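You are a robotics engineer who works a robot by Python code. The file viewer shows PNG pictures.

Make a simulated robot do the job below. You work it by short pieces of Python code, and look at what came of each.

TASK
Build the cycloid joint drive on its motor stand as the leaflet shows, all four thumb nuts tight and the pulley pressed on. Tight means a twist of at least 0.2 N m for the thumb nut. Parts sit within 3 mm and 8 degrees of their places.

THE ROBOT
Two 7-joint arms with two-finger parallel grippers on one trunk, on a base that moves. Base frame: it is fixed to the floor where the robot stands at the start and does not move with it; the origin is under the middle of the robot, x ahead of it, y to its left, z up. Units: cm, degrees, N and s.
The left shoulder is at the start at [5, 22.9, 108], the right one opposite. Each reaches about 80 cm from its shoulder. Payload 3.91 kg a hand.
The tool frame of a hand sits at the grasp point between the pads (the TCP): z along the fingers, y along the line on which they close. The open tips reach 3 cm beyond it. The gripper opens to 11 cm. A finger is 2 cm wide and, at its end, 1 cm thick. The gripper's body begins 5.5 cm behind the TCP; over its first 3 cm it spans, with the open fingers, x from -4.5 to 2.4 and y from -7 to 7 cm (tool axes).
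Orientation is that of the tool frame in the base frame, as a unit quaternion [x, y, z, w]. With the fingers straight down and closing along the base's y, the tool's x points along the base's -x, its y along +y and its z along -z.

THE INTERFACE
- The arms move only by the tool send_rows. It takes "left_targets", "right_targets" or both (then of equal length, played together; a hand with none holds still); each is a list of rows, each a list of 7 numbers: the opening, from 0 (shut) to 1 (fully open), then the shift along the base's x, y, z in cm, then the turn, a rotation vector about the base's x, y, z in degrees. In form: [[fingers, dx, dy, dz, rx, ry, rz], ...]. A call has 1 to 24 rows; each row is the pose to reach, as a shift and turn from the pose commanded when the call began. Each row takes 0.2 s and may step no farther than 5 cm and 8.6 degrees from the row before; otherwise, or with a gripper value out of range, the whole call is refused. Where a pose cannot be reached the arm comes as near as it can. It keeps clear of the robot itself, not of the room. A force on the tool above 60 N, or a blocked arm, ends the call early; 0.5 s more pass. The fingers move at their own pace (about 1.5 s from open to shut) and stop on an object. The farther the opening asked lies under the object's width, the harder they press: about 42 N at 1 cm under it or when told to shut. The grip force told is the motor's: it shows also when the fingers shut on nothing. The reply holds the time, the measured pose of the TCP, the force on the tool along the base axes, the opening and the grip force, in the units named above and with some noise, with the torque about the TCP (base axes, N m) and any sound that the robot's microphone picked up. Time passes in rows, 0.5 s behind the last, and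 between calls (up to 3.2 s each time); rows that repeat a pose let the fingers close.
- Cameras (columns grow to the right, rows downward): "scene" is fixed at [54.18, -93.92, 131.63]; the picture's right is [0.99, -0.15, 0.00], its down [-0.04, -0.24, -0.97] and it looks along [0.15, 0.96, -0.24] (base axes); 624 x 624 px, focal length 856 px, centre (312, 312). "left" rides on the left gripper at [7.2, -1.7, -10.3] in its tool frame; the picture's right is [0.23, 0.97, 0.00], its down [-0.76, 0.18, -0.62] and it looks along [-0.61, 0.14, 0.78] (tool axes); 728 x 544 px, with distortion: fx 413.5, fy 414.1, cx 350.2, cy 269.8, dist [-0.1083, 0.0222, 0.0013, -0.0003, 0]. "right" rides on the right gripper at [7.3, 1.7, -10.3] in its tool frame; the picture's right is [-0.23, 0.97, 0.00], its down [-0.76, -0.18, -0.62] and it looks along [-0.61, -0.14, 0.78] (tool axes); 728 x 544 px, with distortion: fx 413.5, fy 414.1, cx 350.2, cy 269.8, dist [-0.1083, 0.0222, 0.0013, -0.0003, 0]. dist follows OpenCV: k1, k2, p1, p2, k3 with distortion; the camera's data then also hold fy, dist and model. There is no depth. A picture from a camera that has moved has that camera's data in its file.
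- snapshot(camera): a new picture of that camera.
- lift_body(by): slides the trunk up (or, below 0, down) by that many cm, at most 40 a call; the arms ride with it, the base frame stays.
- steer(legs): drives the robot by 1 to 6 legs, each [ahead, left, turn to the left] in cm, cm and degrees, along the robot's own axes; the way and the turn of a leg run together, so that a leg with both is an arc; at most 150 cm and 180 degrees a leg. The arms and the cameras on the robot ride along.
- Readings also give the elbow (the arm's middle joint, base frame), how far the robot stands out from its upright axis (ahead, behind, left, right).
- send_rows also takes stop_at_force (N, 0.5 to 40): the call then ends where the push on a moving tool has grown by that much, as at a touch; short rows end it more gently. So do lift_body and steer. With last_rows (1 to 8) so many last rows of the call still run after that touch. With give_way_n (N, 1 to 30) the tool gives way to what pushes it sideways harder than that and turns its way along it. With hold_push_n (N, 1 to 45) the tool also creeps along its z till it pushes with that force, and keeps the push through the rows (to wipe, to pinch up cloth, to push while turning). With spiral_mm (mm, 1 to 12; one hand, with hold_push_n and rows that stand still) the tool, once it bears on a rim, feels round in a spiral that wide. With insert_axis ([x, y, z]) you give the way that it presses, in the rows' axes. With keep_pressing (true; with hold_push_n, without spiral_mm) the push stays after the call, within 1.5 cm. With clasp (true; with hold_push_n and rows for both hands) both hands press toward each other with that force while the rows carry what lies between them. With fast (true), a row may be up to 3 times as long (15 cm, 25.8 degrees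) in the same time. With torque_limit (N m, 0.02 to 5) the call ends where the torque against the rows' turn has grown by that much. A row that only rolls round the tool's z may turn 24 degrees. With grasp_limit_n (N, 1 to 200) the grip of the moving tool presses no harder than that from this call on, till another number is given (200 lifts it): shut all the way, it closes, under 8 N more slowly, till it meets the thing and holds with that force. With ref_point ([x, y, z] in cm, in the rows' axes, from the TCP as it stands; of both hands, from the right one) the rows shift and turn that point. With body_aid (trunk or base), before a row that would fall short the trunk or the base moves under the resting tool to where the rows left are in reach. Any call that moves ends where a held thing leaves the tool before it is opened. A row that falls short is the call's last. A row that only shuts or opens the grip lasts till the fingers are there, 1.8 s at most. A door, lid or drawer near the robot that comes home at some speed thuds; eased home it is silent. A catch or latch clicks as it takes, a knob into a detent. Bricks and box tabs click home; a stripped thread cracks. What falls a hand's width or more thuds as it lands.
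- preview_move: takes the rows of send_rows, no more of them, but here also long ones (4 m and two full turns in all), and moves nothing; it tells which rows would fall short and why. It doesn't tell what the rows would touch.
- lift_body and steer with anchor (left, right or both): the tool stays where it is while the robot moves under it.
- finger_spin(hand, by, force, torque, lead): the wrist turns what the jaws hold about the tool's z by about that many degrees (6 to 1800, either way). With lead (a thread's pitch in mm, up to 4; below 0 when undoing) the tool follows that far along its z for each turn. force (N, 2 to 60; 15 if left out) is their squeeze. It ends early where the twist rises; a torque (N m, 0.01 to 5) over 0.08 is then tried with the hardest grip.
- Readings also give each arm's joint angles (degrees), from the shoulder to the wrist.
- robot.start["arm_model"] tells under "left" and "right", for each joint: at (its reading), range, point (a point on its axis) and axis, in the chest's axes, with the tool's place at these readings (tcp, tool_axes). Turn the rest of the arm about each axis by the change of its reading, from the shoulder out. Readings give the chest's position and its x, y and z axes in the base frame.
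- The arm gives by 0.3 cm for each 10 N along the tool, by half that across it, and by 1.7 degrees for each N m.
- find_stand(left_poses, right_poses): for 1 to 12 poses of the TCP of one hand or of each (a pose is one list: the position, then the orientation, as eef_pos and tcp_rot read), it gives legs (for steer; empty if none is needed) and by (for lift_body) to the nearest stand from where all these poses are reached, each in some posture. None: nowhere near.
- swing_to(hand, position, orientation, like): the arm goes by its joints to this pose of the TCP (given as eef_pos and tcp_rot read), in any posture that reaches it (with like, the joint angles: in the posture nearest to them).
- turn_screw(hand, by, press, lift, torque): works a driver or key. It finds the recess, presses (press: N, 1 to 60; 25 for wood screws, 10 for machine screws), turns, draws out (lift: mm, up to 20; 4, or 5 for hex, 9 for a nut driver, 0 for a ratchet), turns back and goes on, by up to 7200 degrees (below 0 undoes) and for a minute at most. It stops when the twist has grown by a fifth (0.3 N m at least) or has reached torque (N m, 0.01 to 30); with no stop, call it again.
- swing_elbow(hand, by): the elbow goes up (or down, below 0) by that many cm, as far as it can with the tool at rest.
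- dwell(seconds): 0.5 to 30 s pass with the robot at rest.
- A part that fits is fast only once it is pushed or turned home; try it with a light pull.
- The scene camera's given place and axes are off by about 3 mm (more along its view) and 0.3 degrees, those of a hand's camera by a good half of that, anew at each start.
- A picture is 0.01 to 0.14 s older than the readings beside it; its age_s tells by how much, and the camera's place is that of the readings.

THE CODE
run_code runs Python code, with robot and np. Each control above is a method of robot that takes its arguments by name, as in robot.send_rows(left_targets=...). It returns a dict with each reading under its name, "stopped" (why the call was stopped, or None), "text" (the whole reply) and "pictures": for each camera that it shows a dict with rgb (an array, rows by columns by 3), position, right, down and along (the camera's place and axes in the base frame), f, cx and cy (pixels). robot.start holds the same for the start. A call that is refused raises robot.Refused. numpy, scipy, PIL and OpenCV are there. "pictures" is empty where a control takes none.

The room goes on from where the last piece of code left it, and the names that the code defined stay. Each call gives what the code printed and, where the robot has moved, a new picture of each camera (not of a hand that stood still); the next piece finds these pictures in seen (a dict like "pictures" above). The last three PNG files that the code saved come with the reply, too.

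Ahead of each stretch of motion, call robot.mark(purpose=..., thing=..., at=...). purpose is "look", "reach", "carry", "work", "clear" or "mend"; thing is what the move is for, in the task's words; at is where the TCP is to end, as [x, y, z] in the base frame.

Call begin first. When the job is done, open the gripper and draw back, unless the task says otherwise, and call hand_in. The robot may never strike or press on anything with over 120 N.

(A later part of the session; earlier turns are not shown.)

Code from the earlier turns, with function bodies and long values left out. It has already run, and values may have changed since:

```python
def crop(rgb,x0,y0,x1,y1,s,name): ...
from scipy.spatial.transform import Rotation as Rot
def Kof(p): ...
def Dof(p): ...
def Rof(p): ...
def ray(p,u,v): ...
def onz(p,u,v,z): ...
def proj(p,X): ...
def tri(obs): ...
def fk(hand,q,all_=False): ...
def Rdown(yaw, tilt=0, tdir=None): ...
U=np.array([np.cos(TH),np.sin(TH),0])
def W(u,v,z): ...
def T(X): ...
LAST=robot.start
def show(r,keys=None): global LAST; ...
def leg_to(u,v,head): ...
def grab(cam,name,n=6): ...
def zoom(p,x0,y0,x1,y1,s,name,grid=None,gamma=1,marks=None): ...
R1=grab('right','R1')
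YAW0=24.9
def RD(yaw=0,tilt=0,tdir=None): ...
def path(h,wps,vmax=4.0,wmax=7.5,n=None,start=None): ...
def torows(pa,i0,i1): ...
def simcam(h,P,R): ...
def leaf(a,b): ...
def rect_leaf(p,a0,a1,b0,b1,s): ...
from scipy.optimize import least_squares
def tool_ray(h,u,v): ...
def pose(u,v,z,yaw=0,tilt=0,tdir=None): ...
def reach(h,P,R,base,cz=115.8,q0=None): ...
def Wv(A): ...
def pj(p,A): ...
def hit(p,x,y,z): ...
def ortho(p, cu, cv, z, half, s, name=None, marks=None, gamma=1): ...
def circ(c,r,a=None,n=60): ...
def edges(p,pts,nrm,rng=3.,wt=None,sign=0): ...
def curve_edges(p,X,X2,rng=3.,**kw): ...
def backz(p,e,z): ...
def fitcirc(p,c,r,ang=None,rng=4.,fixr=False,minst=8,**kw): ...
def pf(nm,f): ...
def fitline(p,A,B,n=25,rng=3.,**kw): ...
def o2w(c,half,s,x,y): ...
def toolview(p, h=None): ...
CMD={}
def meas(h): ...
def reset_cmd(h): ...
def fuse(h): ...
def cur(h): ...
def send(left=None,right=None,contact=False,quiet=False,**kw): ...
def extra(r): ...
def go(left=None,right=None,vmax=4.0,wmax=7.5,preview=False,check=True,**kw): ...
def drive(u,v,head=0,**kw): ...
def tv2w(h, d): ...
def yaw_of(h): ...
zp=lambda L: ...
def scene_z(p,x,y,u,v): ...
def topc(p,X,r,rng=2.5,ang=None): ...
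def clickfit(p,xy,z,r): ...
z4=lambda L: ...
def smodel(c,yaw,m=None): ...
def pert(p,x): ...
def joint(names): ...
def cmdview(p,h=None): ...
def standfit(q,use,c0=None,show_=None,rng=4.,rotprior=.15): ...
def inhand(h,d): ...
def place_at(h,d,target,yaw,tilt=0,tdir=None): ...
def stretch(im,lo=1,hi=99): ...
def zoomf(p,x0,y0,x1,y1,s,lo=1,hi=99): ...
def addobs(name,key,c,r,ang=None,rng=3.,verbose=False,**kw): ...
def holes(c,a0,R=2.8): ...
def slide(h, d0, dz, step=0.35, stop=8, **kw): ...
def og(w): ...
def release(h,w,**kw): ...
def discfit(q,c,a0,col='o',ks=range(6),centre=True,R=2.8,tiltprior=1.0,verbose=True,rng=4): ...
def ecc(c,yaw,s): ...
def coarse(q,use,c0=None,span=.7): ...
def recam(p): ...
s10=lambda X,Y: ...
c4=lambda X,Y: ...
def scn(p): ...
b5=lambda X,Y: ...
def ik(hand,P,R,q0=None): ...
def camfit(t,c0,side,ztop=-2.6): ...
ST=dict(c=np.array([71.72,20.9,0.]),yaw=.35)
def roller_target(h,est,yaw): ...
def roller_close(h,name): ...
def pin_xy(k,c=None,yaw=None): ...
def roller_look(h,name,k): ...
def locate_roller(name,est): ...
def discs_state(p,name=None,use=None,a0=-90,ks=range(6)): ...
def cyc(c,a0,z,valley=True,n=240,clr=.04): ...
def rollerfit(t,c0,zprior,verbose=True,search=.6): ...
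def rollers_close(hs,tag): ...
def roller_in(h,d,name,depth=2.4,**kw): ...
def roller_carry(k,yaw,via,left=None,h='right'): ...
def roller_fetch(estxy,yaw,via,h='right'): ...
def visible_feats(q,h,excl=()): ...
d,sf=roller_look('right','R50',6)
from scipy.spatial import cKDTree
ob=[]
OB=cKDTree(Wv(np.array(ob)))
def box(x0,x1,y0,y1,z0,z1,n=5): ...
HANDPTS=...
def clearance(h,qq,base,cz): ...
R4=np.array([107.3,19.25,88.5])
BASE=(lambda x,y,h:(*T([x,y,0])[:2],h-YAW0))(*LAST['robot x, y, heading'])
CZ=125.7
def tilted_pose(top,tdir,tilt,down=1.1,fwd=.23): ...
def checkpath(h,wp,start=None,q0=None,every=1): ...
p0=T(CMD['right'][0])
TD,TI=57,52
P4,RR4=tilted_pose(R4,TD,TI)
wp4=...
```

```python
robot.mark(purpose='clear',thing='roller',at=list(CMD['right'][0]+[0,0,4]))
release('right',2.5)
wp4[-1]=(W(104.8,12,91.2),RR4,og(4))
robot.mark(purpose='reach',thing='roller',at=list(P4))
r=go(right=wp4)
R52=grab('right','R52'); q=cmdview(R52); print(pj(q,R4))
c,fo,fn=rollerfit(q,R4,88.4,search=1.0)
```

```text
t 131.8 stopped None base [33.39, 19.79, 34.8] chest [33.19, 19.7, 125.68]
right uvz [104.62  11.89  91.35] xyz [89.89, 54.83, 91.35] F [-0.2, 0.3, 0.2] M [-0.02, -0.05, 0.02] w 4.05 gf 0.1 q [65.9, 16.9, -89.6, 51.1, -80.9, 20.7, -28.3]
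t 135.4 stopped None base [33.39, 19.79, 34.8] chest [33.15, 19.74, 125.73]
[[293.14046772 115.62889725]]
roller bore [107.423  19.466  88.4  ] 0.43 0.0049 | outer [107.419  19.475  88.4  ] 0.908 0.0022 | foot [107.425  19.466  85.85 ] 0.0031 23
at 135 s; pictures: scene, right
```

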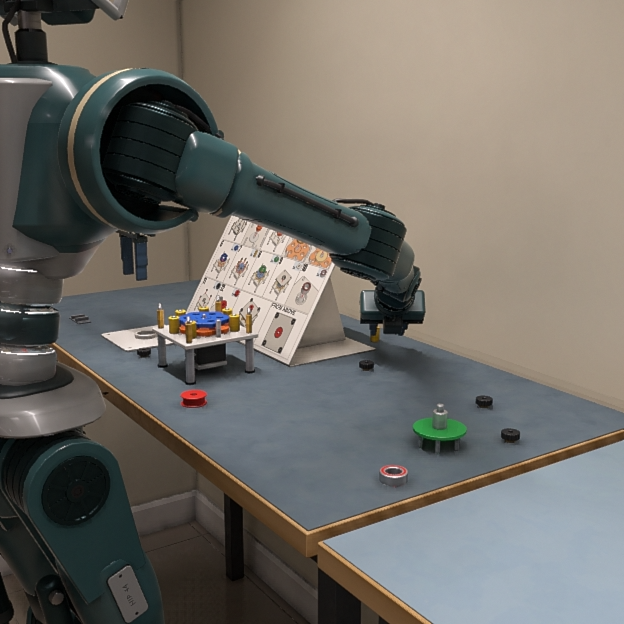

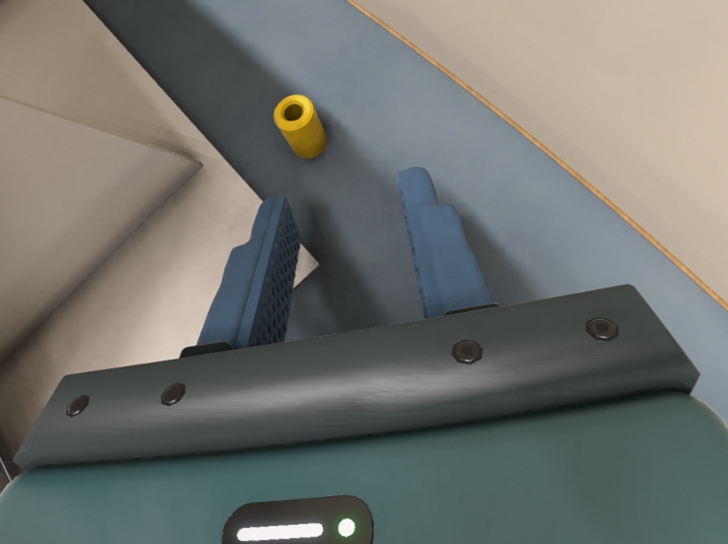

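```python
R4=np.array([107.38,19.40,88.5]); P4,RR4=tilted_pose(R4,TD,TI)
r=go(right=[(P4-2.2*RR4[:,2],RR4),(P4,RR4)],vmax=3)
R53=grab('right','R53'); q=cmdview(R53); c,fo,fn=rollerfit(q,R4,88.4)
def totool(h,X): return CMD[h][1].T@(Wv(X)-CMD[h][0])
print(totool('right',c+[0,0,.1]))
```

```text
right uvz [105.95  17.32  89.31] xyz [88.81, 60.32, 89.31] F [-0.1, 0.2, 0.2] M [-0.03, -0.01, 0.0] w 4.05 gf 0.0 q [62.9, -1.8, -77.9, 22.8, -72.0, 25.5, -51.5]
t 136.7 stopped None base [33.39, 19.79, 34.8] chest [33.15, 19.73, 125.73]
roller bore [107.357  19.32   88.4  ] 0.427 0.0018 | outer [107.361  19.318  88.4  ] 0.911 0.0026 | foot [107.348  19.309  85.85 ] 0.002 23
[0.74704365 0.05073245 2.39580674]
at 137 s; pictures: scene, right
```

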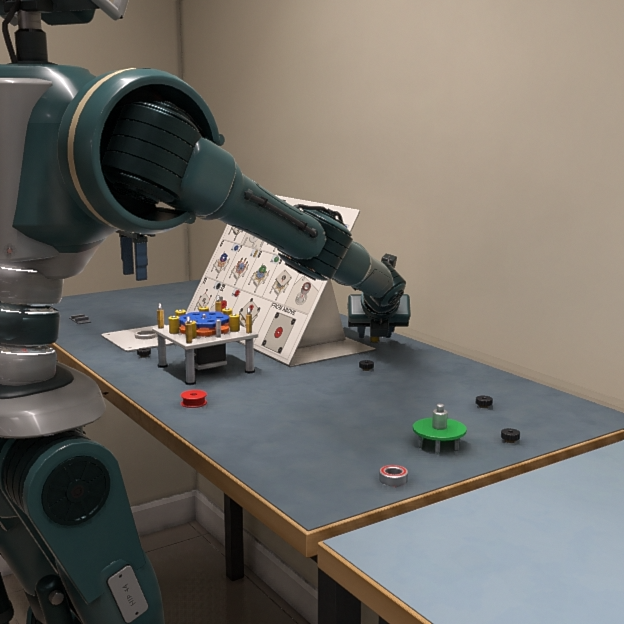

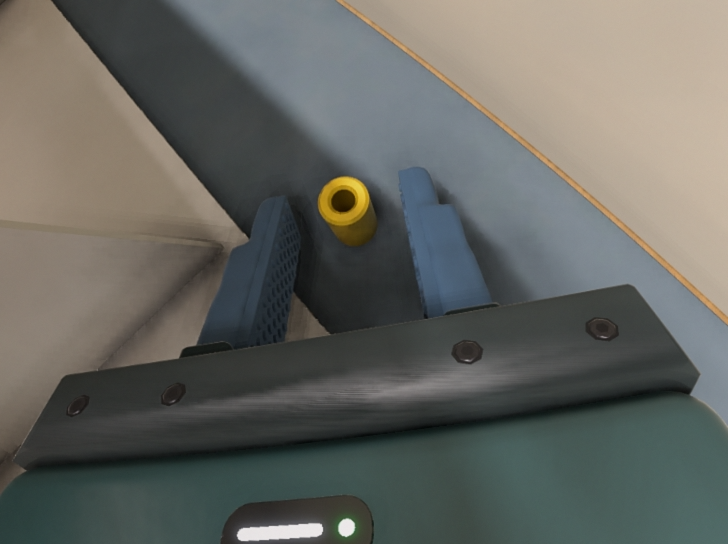

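```python
r=send(right=[[0,0,0,0,0,0,0]],grasp_limit_n=28)
R54=grab('right','R54'); q=cmdview(R54); c,fo,fn=rollerfit(q,c,88.5,search=.25)
TOP_T=totool('right',c); FT=totool('right',np.array([*((c[:2]+fn['c'][:2])/2),c[2]-2.7])); print(TOP_T,FT)
Rz=lambda a:Rot.from_euler('z',a,degrees=True).as_matrix()
Rg=CMD['right'][1].copy(); Rp_=Rz(80-TD)@Rg
X=pin_xy(0); Ph=W(X[0],X[1],96.3)-Rp_@FT; g=T(Ph); p0=T(CMD['right'][0]); print(g)
wp=[(W(p0[0]-.2,p0[1]-.6,p0[2]+1.5),Rg),(W(104.8,12.5,91.8),Rg),(W(103.5,7,92.5),Rg),(W(97,2,95.5),Rz(3)@Rg),(W(83,2.5,100),Rz(12)@Rg),(W(g[0]+.8,g[1]-3.5,101),Rz(22)@Rg),(Ph,Rp_)]
checkpath('right',wp,every=2)
robot.mark(purpose='carry',thing='roller',at=list(Ph-[0,0,3]))
r=go(right=wp)
R55=grab('right','R55'); q=cmdview(R55); M=smodel(ST['c'],ST['yaw']); print({k:pj(q,v)[0].round(0).tolist() for k,v in M.items()})
```

```text
right uvz [105.97  17.29  89.29] xyz [88.84, 60.3, 89.29] F [0.1, 0.8, 0.8] M [0.01, 0.0, 0.0] w 1.69 gf 23.1 q [62.8, -2.1, -77.4, 22.2, -71.5, 25.9, -52.2]
t 137.9 stopped None base [33.39, 19.79, 34.8] chest [33.15, 19.74, 125.73]
roller bore [107.286  19.291  88.5  ] 0.424 0.0026 | outer [107.287  19.293  88.5  ] 0.903 0.0026 | foot [107.283  19.293  85.95 ] 0.0034 17
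[0.75255221 0.00529278 2.35560308] [-1.37542131e+00 -1.10880282e-03  4.01743692e+00]
[71.3436452  13.41799442 99.85767206]
0 [106.   17.4  89.4] 0.0 [ 63.  -1. -79.  25. -73.  25. -49.] {'upper': 26.6, 'elbow': 24.6, 'fore': 4.7, 'wrist': 4.0, 'hand': 2.6, 'low': 0.8}
2 [105.1  13.8  91.6] 0.0 [ 66.  13. -89.  47. -81.  21. -29.] {'upper': 31.8, 'elbow': 29.8, 'fore': 7.4, 'wrist': 5.2, 'hand': 2.8, 'low': 3.1}
4 [103.2   6.4  92.7] 0.0 [ 68.  29. -92.  66. -85.  19. -22.] {'upper': 32.5, 'elbow': 30.5, 'fore': 13.5, 'wrist': 9.8, 'hand': 5.5, 'low': 4.1}
6 [97.2  2.1 95.4] 0.0 [ 70.  44. -95.  88. -99.  19.  -7.] {'upper': 34.9, 'elbow': 32.9, 'fore': 18.9, 'wrist': 13.8, 'hand': 8.9, 'low': 6.9}
8 [90.   1.1 98.2] 0.0 [  69.   53.  -93.  106. -111.   23.    3.] {'upper': 37.7, 'elbow': 35.7, 'fore': 23.8, 'wrist': 16.5, 'hand': 8.1, 'low': 9.7}
10 [ 82.5   2.7 100.1] 0.0 [  65.   57.  -90.  121. -124.   28.   14.] {'upper': 39.3, 'elbow': 37.3, 'fore': 26.3, 'wrist': 18.7, 'hand': 9.8, 'low': 11.5}
12 [ 75.6   6.9 100.8] 0.0 [  61.   52.  -88.  130. -136.   36.   24.] {'upper': 38.4, 'elbow': 36.4, 'fore': 27.1, 'wrist': 20.1, 'hand': 11.7, 'low': 12.3}
14 [ 71.5  12.1 100.4] 0.0 [  58.   41.  -88.  130. -143.   43.   28.] {'upper': 36.4, 'elbow': 34.4, 'fore': 26.2, 'wrist': 20.1, 'hand': 13.9, 'low': 11.9}
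15 [71.3 13.4 99.9] 0.0 [  57.   38.  -88.  128. -144.   43.   29.] {'upper': 36.0, 'elbow': 34.0, 'fore': 25.3, 'wrist': 19.4, 'hand': 13.7, 'low': 11.3}
right uvz [71.49 13.64 99.74] xyz [59.1, 42.47, 99.74] F [0.3, -0.6, -0.6] M [-0.04, -0.01, 0.0] w 1.69 gf 22.6 q [61.1, 37.9, -91.2, 127.6, -144.0, 41.7, 31.6]
t 141.3 stopped None base [33.39, 19.79, 34.8] chest [33.11, 19.7, 125.53]
{'p0': [356.0, 232.0], 'p1': [430.0, 158.0], 'p2': [414.0, 72.0], 'p3': [335.0, 40.0], 'p4': [252.0, 75.0], 'p5': [216.0, 153.0], 'p6': [257.0, 226.0], 's0': [490.0, 177.0], 's1': [388.0, -23.0], 's2': [174.0, 69.0], 's3': [222.0, 279.0]}
at 141 s; pictures: scene, right
```

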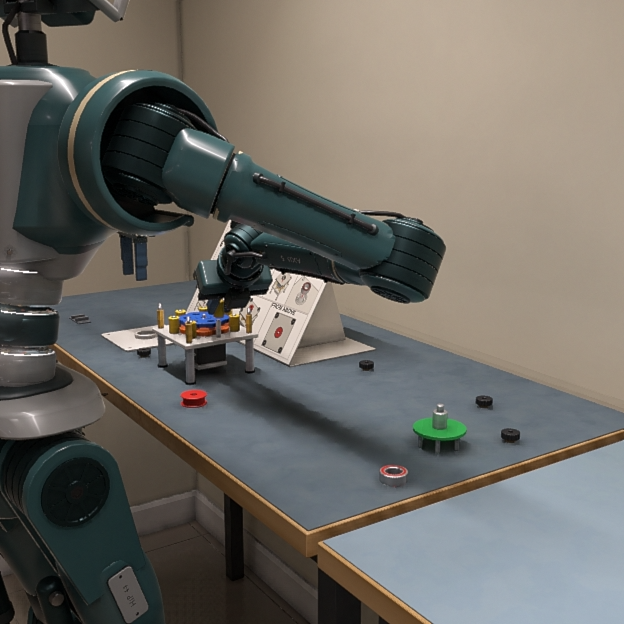

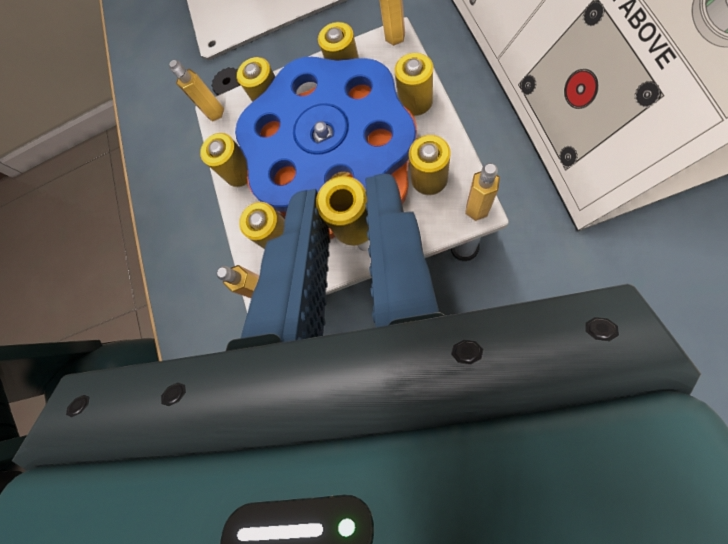

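```python
use=['p1','p2','p3','p4','p5','p6','s0','s2','s3']; sf=standfit(q,use,coarse(q,use))
tp=T(CMD['right'][0]+CMD['right'][1]@TOP_T); c,fo,fn=rollerfit(q,tp,tp[2],search=.25); ft=T(CMD['right'][0]+CMD['right'][1]@FT); print(tp,ft,sf['M']['p0'])
zoom(R55,150,0,530,310,3.2,'a.png',marks=np.r_[pj(q,list(sf['M'].values())),pj(q,circ(ft+[0,0,.15],.9,n=30))])
```

```text
stand [71.79  21.193  0.135] yaw 0.48 tilt [ 0.19 -0.08] {'p1': [0.5, -0.0], 'p2': [0.3, 0.3], 'p3': [0.1, 0.3], 'p4': [0.1, 0.2], 'p5': [-0.1, 0.3], 'p6': [0.2, 0.0], 's0': [-0.2, -0.1], 's2': [-0.2, -0.0], 's3': [-0.1, -0.1]}
roller bore [71.816 15.796 98.947] 0.42 0.0024 | outer [71.817 15.797 98.947] 0.908 0.0039 | foot [71.833 15.796 96.397] 0.0031 17
[71.81547489 15.79072859 98.94667297] [71.81293471 15.7848662  96.24667978] [71.8334043  15.99291732 95.71787139]
at 141 s; pictures: a.png
```

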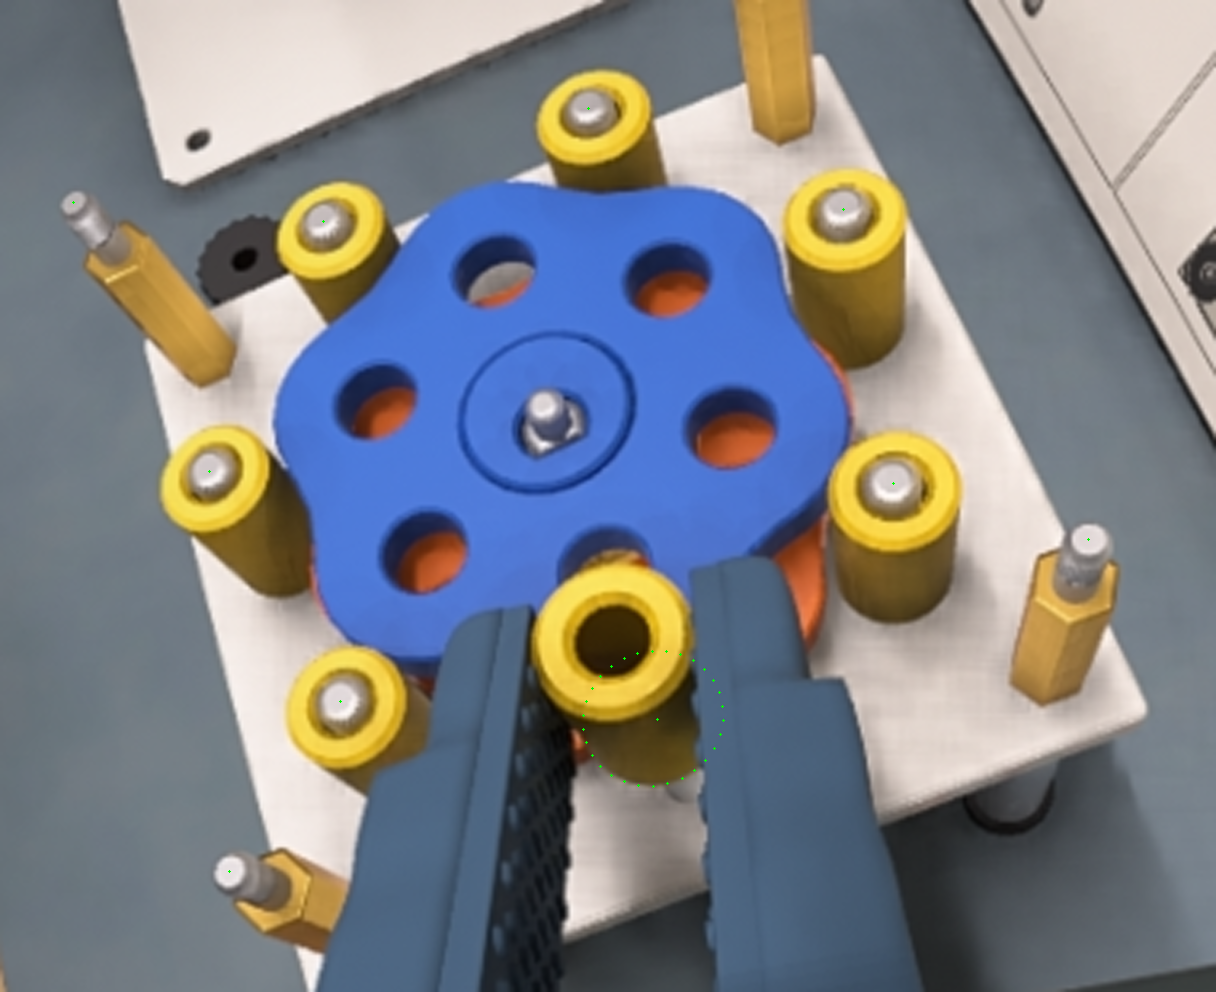

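```python
robot.mark(purpose='work',thing='roller',at=list(CMD['right'][0]-[0,0,2.85]))
send(right=[[0,*W(.01,.2,-.3),0,0,0]],quiet=True)
r=roller_in('right',[0,0,-.23],'R56',depth=2.3,give_way_n=2)
```

```text
t 141.9 stopped None base [33.39, 19.79, 34.8] chest [33.12, 19.69, 125.53]
right uvz [71.5  13.78 96.88] xyz [59.05, 42.6, 96.88] F [-0.3, 0.2, -0.2] M [-0.02, -0.03, -0.02] w 1.69 gf 23.2 q [56.9, 37.2, -92.0, 124.2, -147.7, 39.1, 30.4]
t 144.0 stopped None base [33.39, 19.79, 34.8] chest [33.12, 19.69, 125.53]
went [ 0.06  0.06 -2.63] of [ 0.    0.   -2.53] tilt [50.1 13.3 -0.1]
at 144 s; pictures: scene, right, b.png
```

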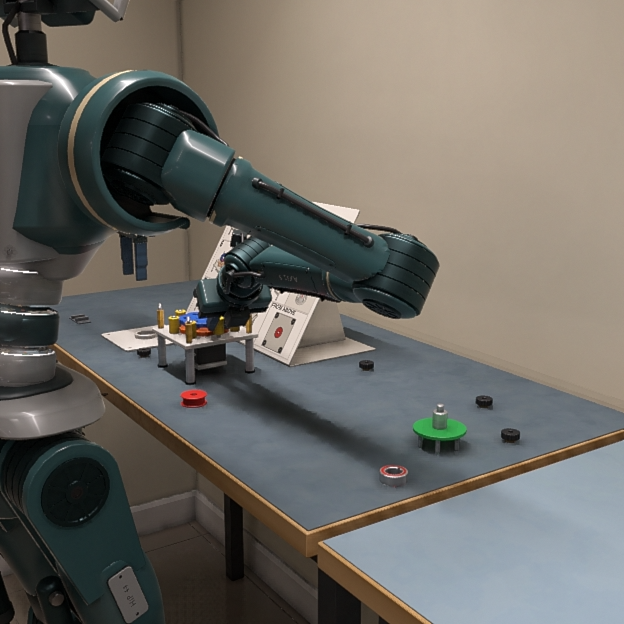

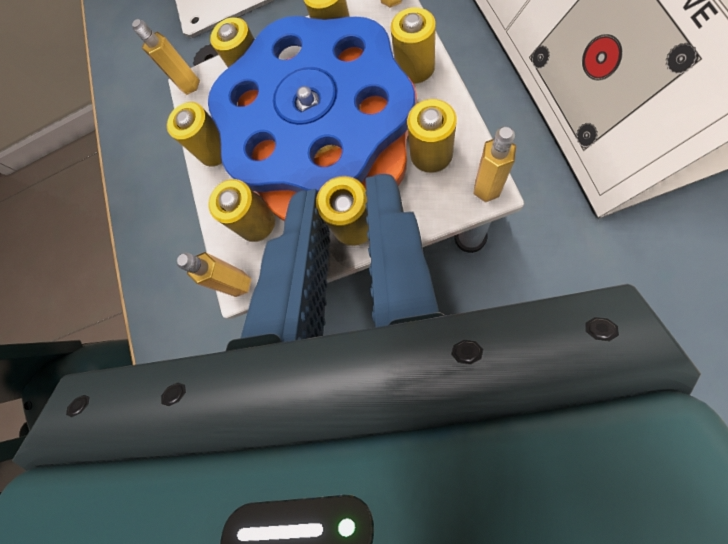

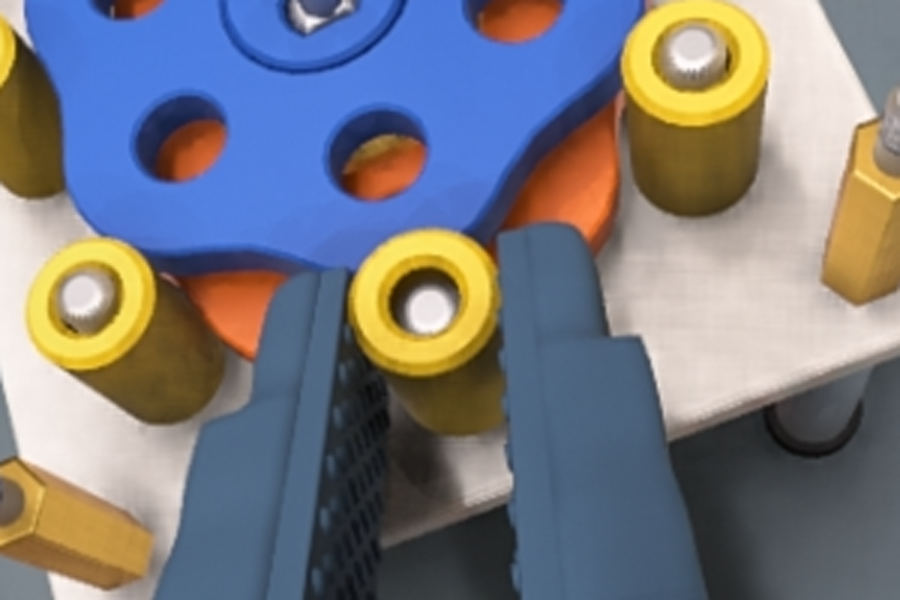

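```python
robot.mark(purpose='clear',thing='roller',at=list(CMD['right'][0]+W(0,-3,3)))
release('right',2.5)
R57=grab('right','R57',3)
p0=T(CMD['right'][0]); Rc=CMD['right'][1].copy()
CA=hit(recam(R1),285.8,204,91.3); print(CA)
robot.mark(purpose='reach',thing='carrier',at=list(W(CA[0],CA[1],92)))
wp=[(CMD['right'][0]-2.5*Rc[:,2]+[0,0,1],Rc,og(2.8)),(W(75,3,101),RD(-96,32,82),og(3.4)),(W(80,-15,97.5),RD(-82),og(3.8))]
r=go(right=wp)
R58=grab('right','R58',10); S58=grab('scene','S58',12); q=cmdview(R58); print(pj(q,CA))
x_,y_=pj(q,[CA[0],CA[1],88])[0]; zoom(R58,x_-75,y_-75,x_+75,y_+65,7,'a.png',10,gamma=.7); zoom(S58,405,398,475,462,14,'b.png',10,gamma=.7); zoom(R57,280,140,420,260,5,'c.png')
```

```text
t 144.5 stopped None base [33.39, 19.79, 34.8] chest [33.12, 19.69, 125.53]
[ 83.08369825 -26.6711095   91.3       ]
right uvz [ 80.   -14.94  97.61] xyz [78.85, 20.13, 97.61] F [0.2, -0.1, -0.5] M [-0.02, 0.02, -0.01] w 3.72 gf 0.2 q [85.5, 63.2, -103.3, 119.9, -100.7, 76.0, -29.5]
t 147.0 stopped None base [33.39, 19.79, 34.8] chest [33.06, 19.64, 125.64]
[[416.15241186 346.53662242]]
at 147 s; pictures: scene, right, a.png, b.png, c.png
```

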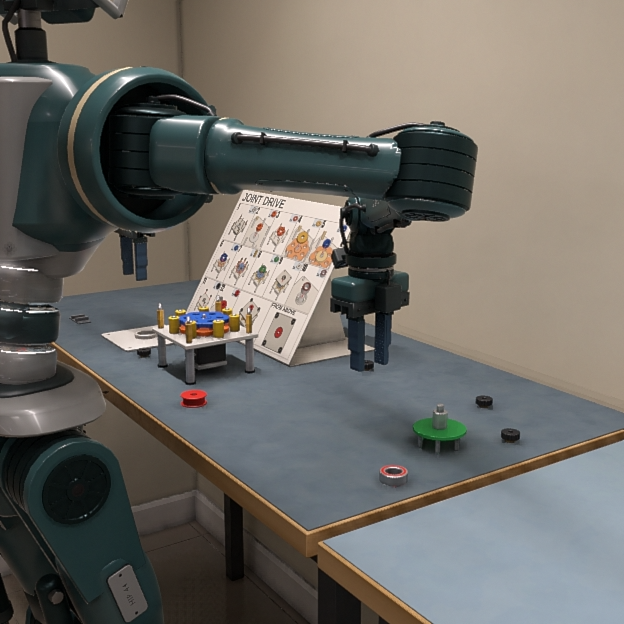

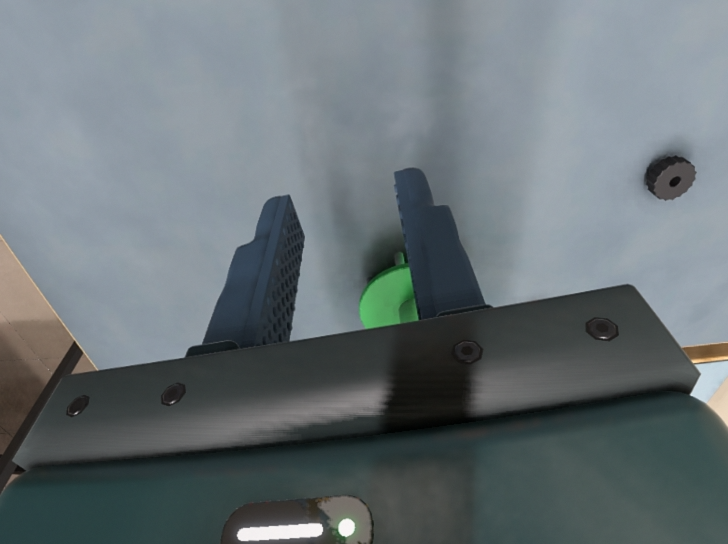

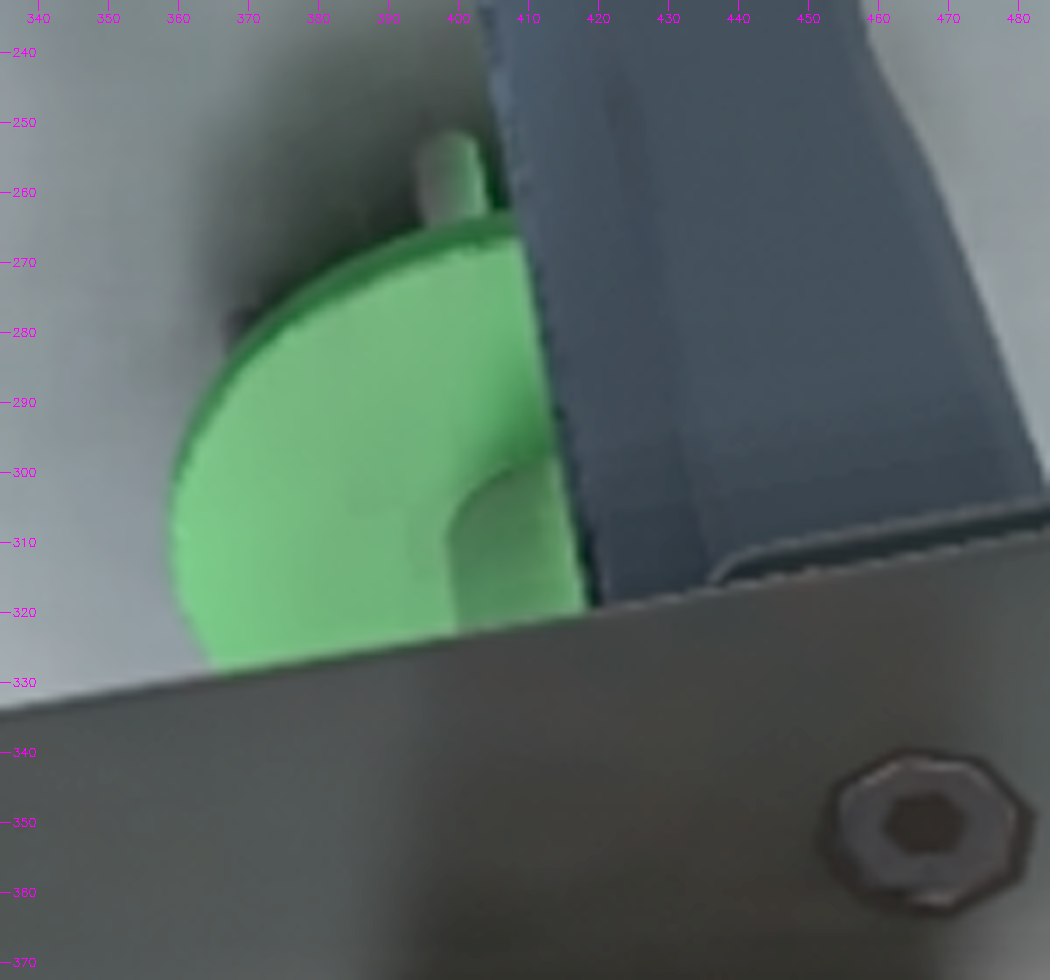

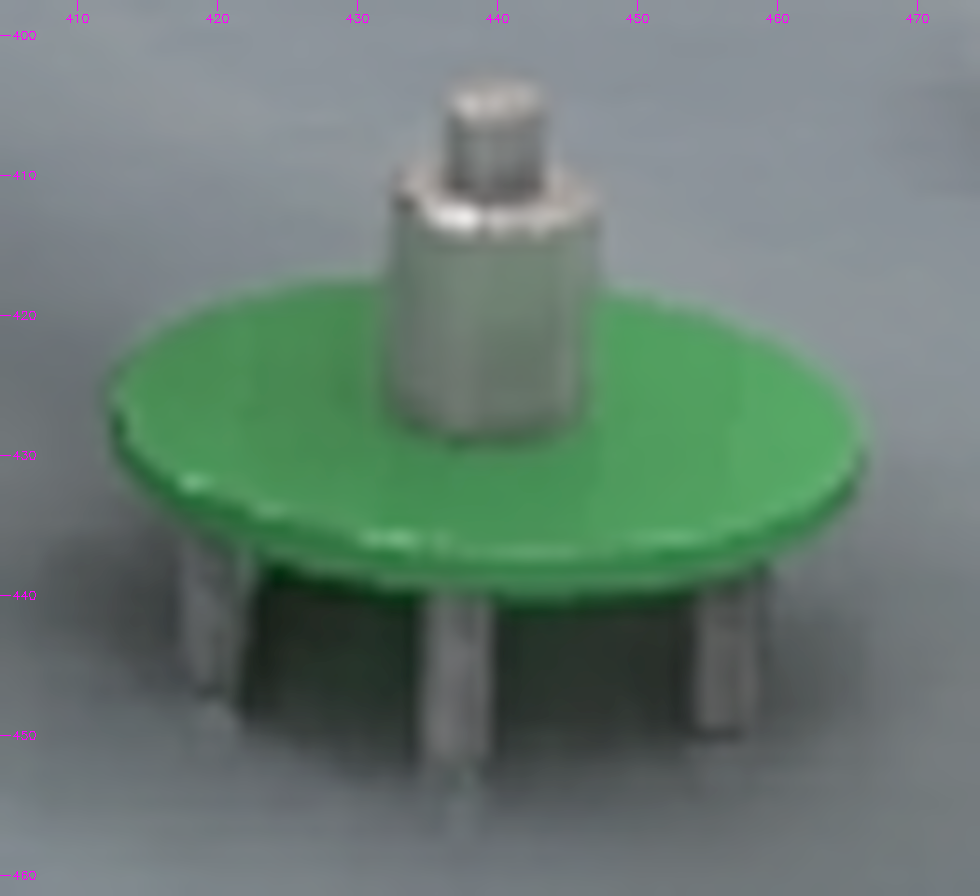

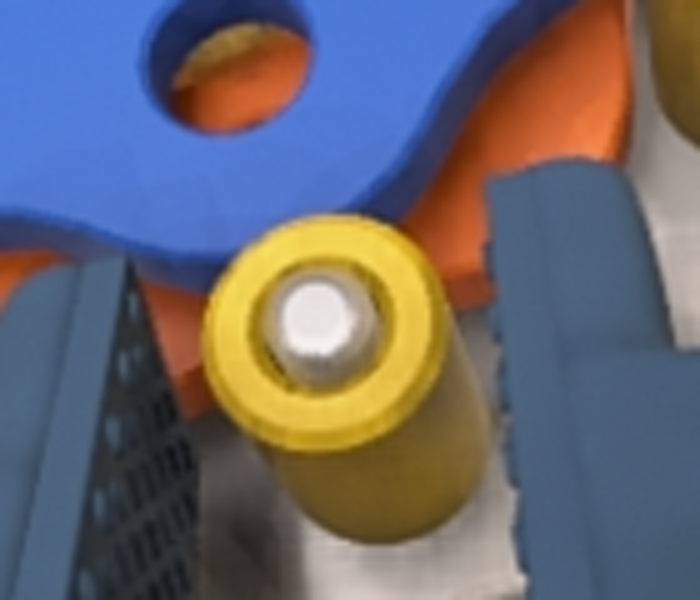

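```python
q1=recam(R1); s=scn(S58); s['f32']=S58['f32']; q=cmdview(R58)
G=[-.5,1,-.5]
for z in (88.2,88.4):
    f=fitcirc(q1,[83.2,-26.7,z],3.55,ang=np.r_[-140:60:4],rng=4,wt=G,sign=1); pf('R1 flange',f)
    f2=fitcirc(q,[83.2,-26.7,z],3.55,ang=np.r_[190:232:2,100:190:3],rng=5,wt=[.3,.7,0],sign=1,fixr=False); pf('R58 flange',f2)
    f3=fitcirc(s,[83.2,-26.7,z],3.55,ang=np.r_[-30:35:3,75:160:3],rng=3,wt=G,sign=1); pf('scene flange',f3)
# heights along the axis from the scene
cx_=f3['c']
for nm,(x_,y_) in dict(top=(439.8,404.6),shoulder=(439.7,411.8),base=(439.1,426.6)).items(): print(nm,scene_z(s,x_,y_,cx_[0],cx_[1]))
g=S58['f32'].mean(-1)
for y_ in (443,445,447): print(y_,np.round(g[y_,414:462]).astype(int).tolist())
```

```text
R1 flange {'c': array([ 83.151, -26.712,  88.2  ]), 'r': np.float64(3.594), 'mad': 0.005, 'n': 50}
R58 flange {'c': array([ 83.306, -26.522,  88.2  ]), 'r': np.float64(3.593), 'mad': 0.0115, 'n': 40}
scene flange {'c': array([ 83.012, -26.552,  88.2  ]), 'r': np.float64(3.527), 'mad': 0.0109, 'n': 50}
R1 flange {'c': array([ 83.055, -26.656,  88.4  ]), 'r': np.float64(3.578), 'mad': 0.0049, 'n': 50}
R58 flange {'c': array([ 83.295, -26.336,  88.4  ]), 'r': np.float64(3.571), 'mad': 0.0104, 'n': 40}
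scene flange {'c': array([ 82.669, -26.927,  88.4  ]), 'r': np.float64(3.51), 'mad': 0.0109, 'n': 50}
top [ 82.67 -26.93  91.55]
shoulder [ 82.68 -26.94  90.53]
base [ 82.68 -26.93  88.42]
443 [42, 41, 38, 38, 56, 60, 49, 49, 32, 14, 13, 15, 16, 17, 17, 17, 18, 19, 17, 16, 17, 42, 67, 68, 58, 58, 24, 18, 20, 21, 21, 22, 22, 22, 22, 22, 22, 22, 22, 20, 27, 54, 59, 56, 56, 49, 56, 58]
445 [50, 47, 45, 44, 50, 60, 48, 45, 22, 14, 15, 18, 20, 20, 20, 20, 21, 20, 19, 18, 18, 43, 70, 75, 67, 60, 24, 18, 21, 22, 21, 23, 23, 22, 22, 22, 21, 21, 20, 19, 30, 55, 56, 53, 59, 45, 50, 54]
447 [57, 54, 52, 50, 50, 40, 39, 38, 19, 19, 20, 25, 25, 24, 22, 22, 22, 22, 20, 21, 23, 52, 69, 68, 61, 60, 26, 20, 22, 22, 23, 24, 24, 24, 24, 24, 22, 22, 21, 20, 34, 57, 57, 53, 61, 48, 48, 52]
at 147 s; pictures: none, as the robot has not moved
```

```python
def col_at_row(p,xy,row,z0=85.7,z1=88):
    a,b=pj(p,[[xy[0],xy[1],z0],[xy[0],xy[1],z1]]); t=(row-a[1])/(b[1]-a[1]); return a[0]+t*(b[0]-a[0])
fs=fitcirc(s,[83.0,-26.55,88.15],3.6,ang=np.r_[-40:45:3,70:170:3,200:250:3],rng=2,wt=G,sign=1); pf('scene',fs)
cs=fs['c']; o=T(s['position']); az=np.degrees(np.arctan2(o[1]-cs[1],o[0]-cs[0])); print('az to camera',az)
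obs=[(-60,419.45,445),(0,437.25,445),(60,456.4,445)]
pinp=lambda c,a,R=2.8:(c[0]+R*np.cos(np.radians(a)),c[1]+R*np.sin(np.radians(a)))
for da,cx__,row in obs:
    so=least_squares(lambda a:col_at_row(s,pinp(cs,a[0]+da),row)-cx__,[az]); print(da,so.x.round(2))
so=least_squares(lambda x:[col_at_row(s,pinp(cs+[x[1],0,0],x[0]+da,x[2]),row)-cx__ for da,cx__,row in obs],[az,0,2.8]); print(so.x.round(3))
fr=fitcirc(q,[83.3,-26.55,88.15],3.6,ang=np.r_[100:232:2],rng=3,wt=[.3,.7,0],sign=1,fixr=True); pf('R58',fr)
g=R58['f32'][...,1]
for y_ in (256,258,260,262): print(y_,np.round(g[y_,390:409]).astype(int).tolist())
a0=so.x[0]
mk=np.concatenate([np.r_[circ([*pinp(fr['c'],a0+60*k),85.8],.3,n=16),circ([*pinp(fr['c'],a0+60*k),86.4],.3,n=16)] for k in (3,4)]+[circ(fr['c'],3.6,n=120)])
zoom(R58,355,240,425,310,14,'a.png',10,gamma=.7,marks=pj(q,mk))
```

```text
scene {'c': array([ 83.095, -26.463,  88.15 ]), 'r': np.float64(3.536), 'mad': 0.0189, 'n': 76}
az to camera -132.38695834069642
-60 [-136.45]
0 [-135.44]
60 [-134.54]
[-1.35457e+02  3.00000e-03  2.82500e+00]
R58 {'c': array([ 83.31 , -26.573,  88.15 ]), 'r': 3.6, 'mad': 0.0122, 'n': 55}
256 [36, 36, 34, 37, 45, 53, 54, 56, 61, 67, 76, 89, 104, 77, 37, 27, 32, 51, 55]
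258 [33, 32, 32, 32, 39, 52, 53, 57, 64, 71, 80, 91, 107, 109, 48, 26, 29, 47, 67]
260 [30, 28, 25, 26, 36, 53, 57, 61, 66, 74, 81, 92, 109, 120, 56, 25, 26, 33, 55]
262 [25, 24, 23, 22, 30, 49, 59, 64, 69, 76, 85, 96, 107, 119, 85, 39, 31, 36, 55]
at 147 s; pictures: a.png
```

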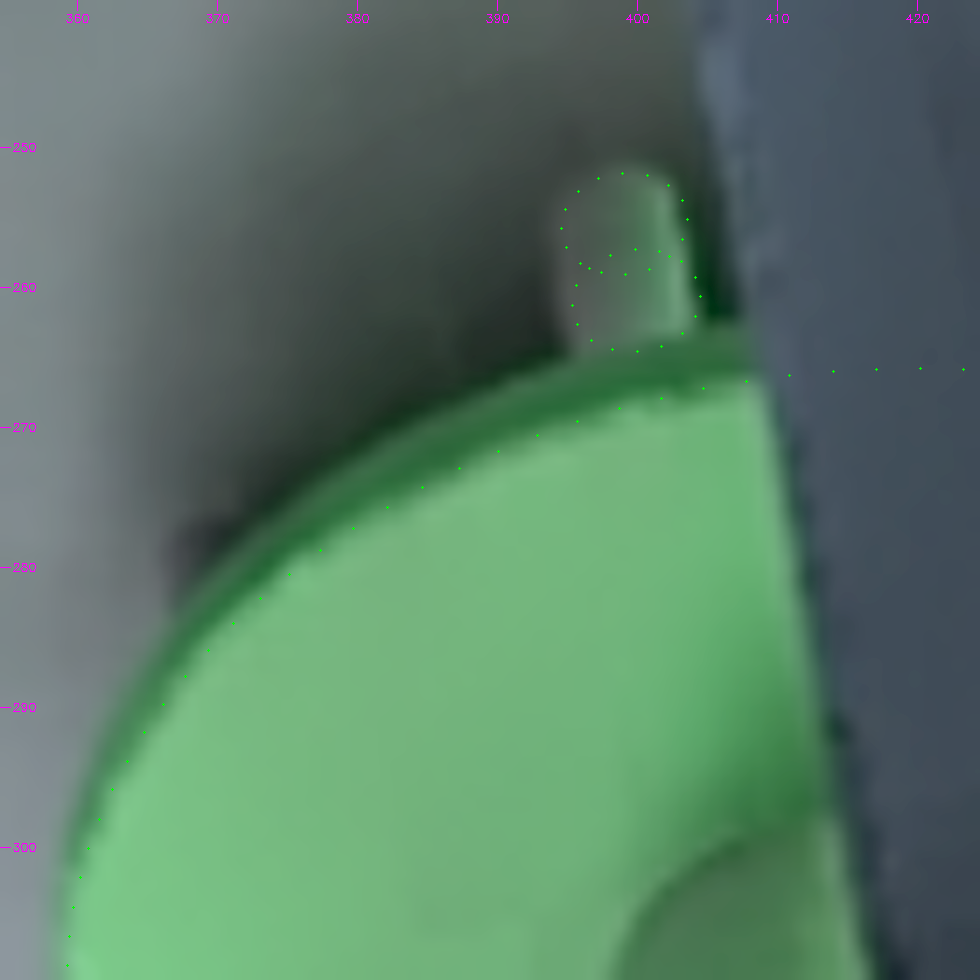

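```python
CPIN=-135.2
CA=np.array([83.22,-26.63,88.15]); tg=place_at('right',[-.05,.01,-3.85],CA,-82); g=T(tg[0])
r=go(right=[(W(g[0]-.3,g[1]+1.5,96.3),RD(-82),og(3.7)),(W(g[0],g[1],94.3),RD(-82),og(3.6)),(tg[0],tg[1],og(3.6))])
R59=grab('right','R59'); t=toolview(R59)
def carrierfit(t,c0,z):
    f=fitcirc(t,[c0[0],c0[1],z],3.6,ang=np.r_[-20:21:2,115:246:3],rng=8,wt=[.3,.7,0],sign=1); pf('flange',f); return f
f=carrierfit(t,[0,0],-3.85); ortho(t,0,0,-3.85,5,90,'a.png',marks=circ(f['c'],f['r']))
```

```text
right uvz [ 83.31 -26.83  92.08] xyz [86.86, 10.74, 92.08] F [-0.2, 0.4, -0.4] M [-0.02, 0.0, -0.02] w 3.61 gf 0.1 q [82.7, 73.3, -108.9, 105.7, -99.5, 66.1, -53.1]
t 148.6 stopped None base [33.39, 19.79, 34.8] chest [33.13, 19.75, 125.62]
flange {'c': array([-0.137, -0.054, -3.85 ]), 'r': np.float64(3.583), 'mad': 0.01, 'n': 65}
at 149 s; pictures: scene, right, a.png
```

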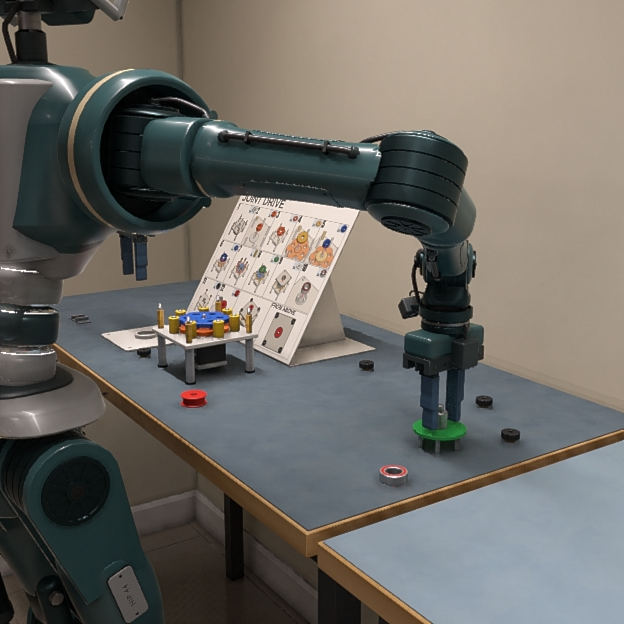

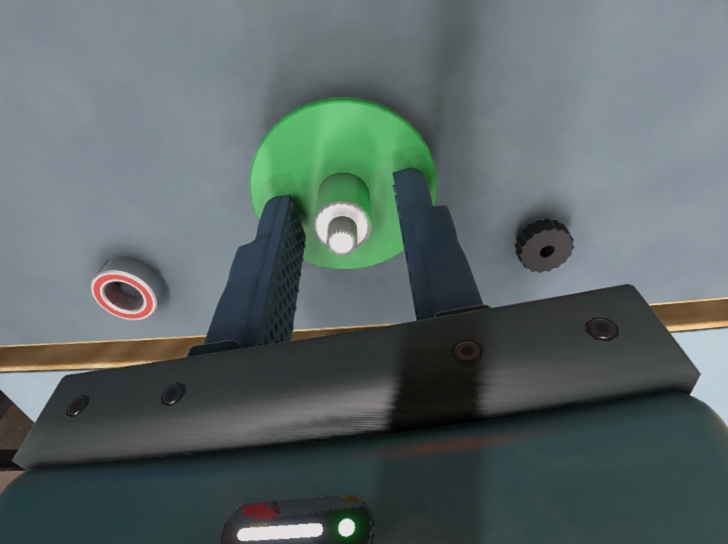

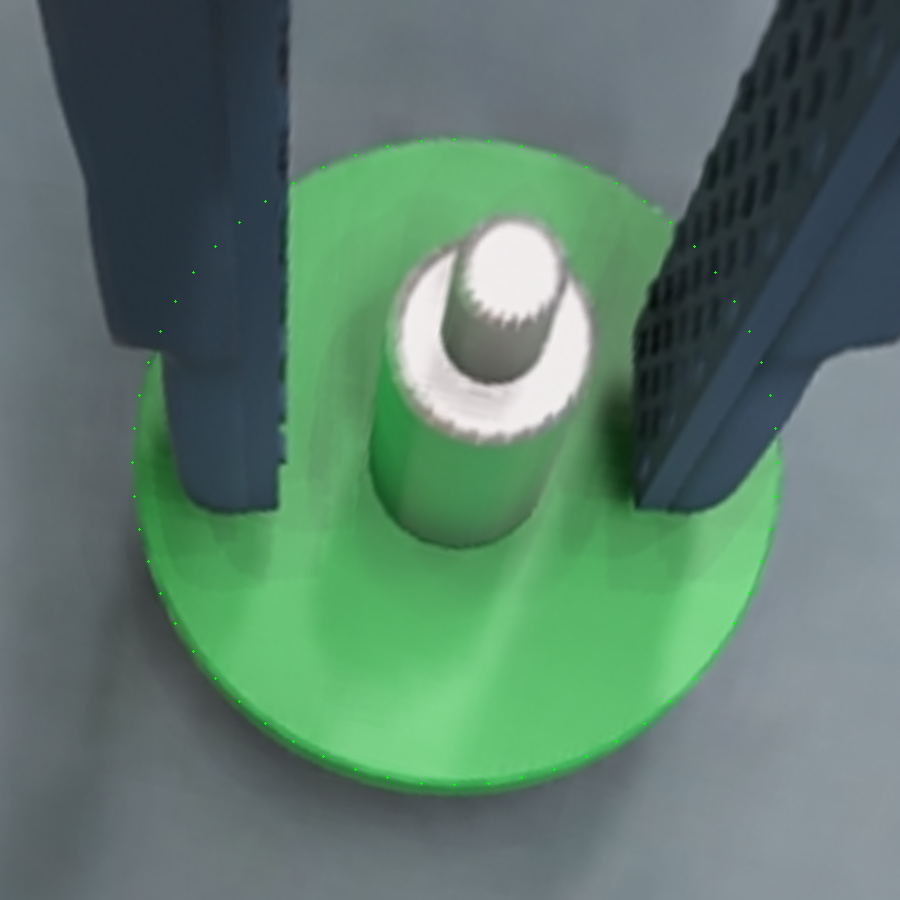

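```python
d=tv2w('right',[-.05,-.065,0])
r=send(right=[[og(3.1),*d,0,0,0],[0,*d,0,0,0]],grasp_limit_n=35)
R60=grab('right','R60'); t=toolview(R60); f=carrierfit(t,[-.05,0],-3.9)
S60=grab('scene','S60',12); g=S60['f32'].mean(-1)
for y_ in (443,445,447): print(y_,np.round(g[y_,414:462]).astype(int).tolist())
print(yaw_of('right'))
ortho(t,0,0,-3.9,5,90,'a.png',marks=circ(f['c'],f['r']))
```

```text
right uvz [ 83.21 -26.78  92.  ] xyz [86.75, 10.74, 92.0] F [-0.7, -0.2, -1.5] M [-0.02, 0.02, 0.01] w 1.86 gf 32.5 q [82.7, 73.4, -108.8, 106.0, -99.6, 66.1, -53.0]
t 149.9 stopped None base [33.39, 19.79, 34.8] chest [33.13, 19.76, 125.62]
flange {'c': array([-0.122,  0.05 , -3.9  ]), 'r': np.float64(3.591), 'mad': 0.0077, 'n': 58}
443 [70, 68, 66, 67, 70, 64, 48, 54, 22, 17, 18, 19, 20, 20, 22, 22, 21, 21, 19, 17, 23, 63, 76, 73, 67, 55, 22, 17, 20, 21, 22, 22, 22, 22, 22, 23, 22, 21, 20, 20, 42, 58, 60, 64, 68, 53, 55, 59]
445 [71, 70, 69, 66, 61, 60, 46, 51, 22, 16, 18, 20, 21, 24, 23, 22, 23, 21, 21, 18, 26, 72, 79, 76, 70, 54, 23, 19, 20, 21, 21, 22, 22, 22, 22, 22, 21, 19, 18, 22, 51, 60, 58, 63, 65, 52, 53, 56]
447 [74, 70, 68, 64, 65, 56, 42, 33, 17, 19, 20, 24, 24, 24, 23, 23, 22, 21, 23, 18, 29, 76, 77, 70, 66, 49, 22, 21, 22, 23, 23, 24, 24, 24, 23, 23, 22, 21, 20, 21, 52, 66, 61, 63, 63, 53, 52, 55]
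-82.07533470517109
at 150 s; pictures: scene, right, a.png
```

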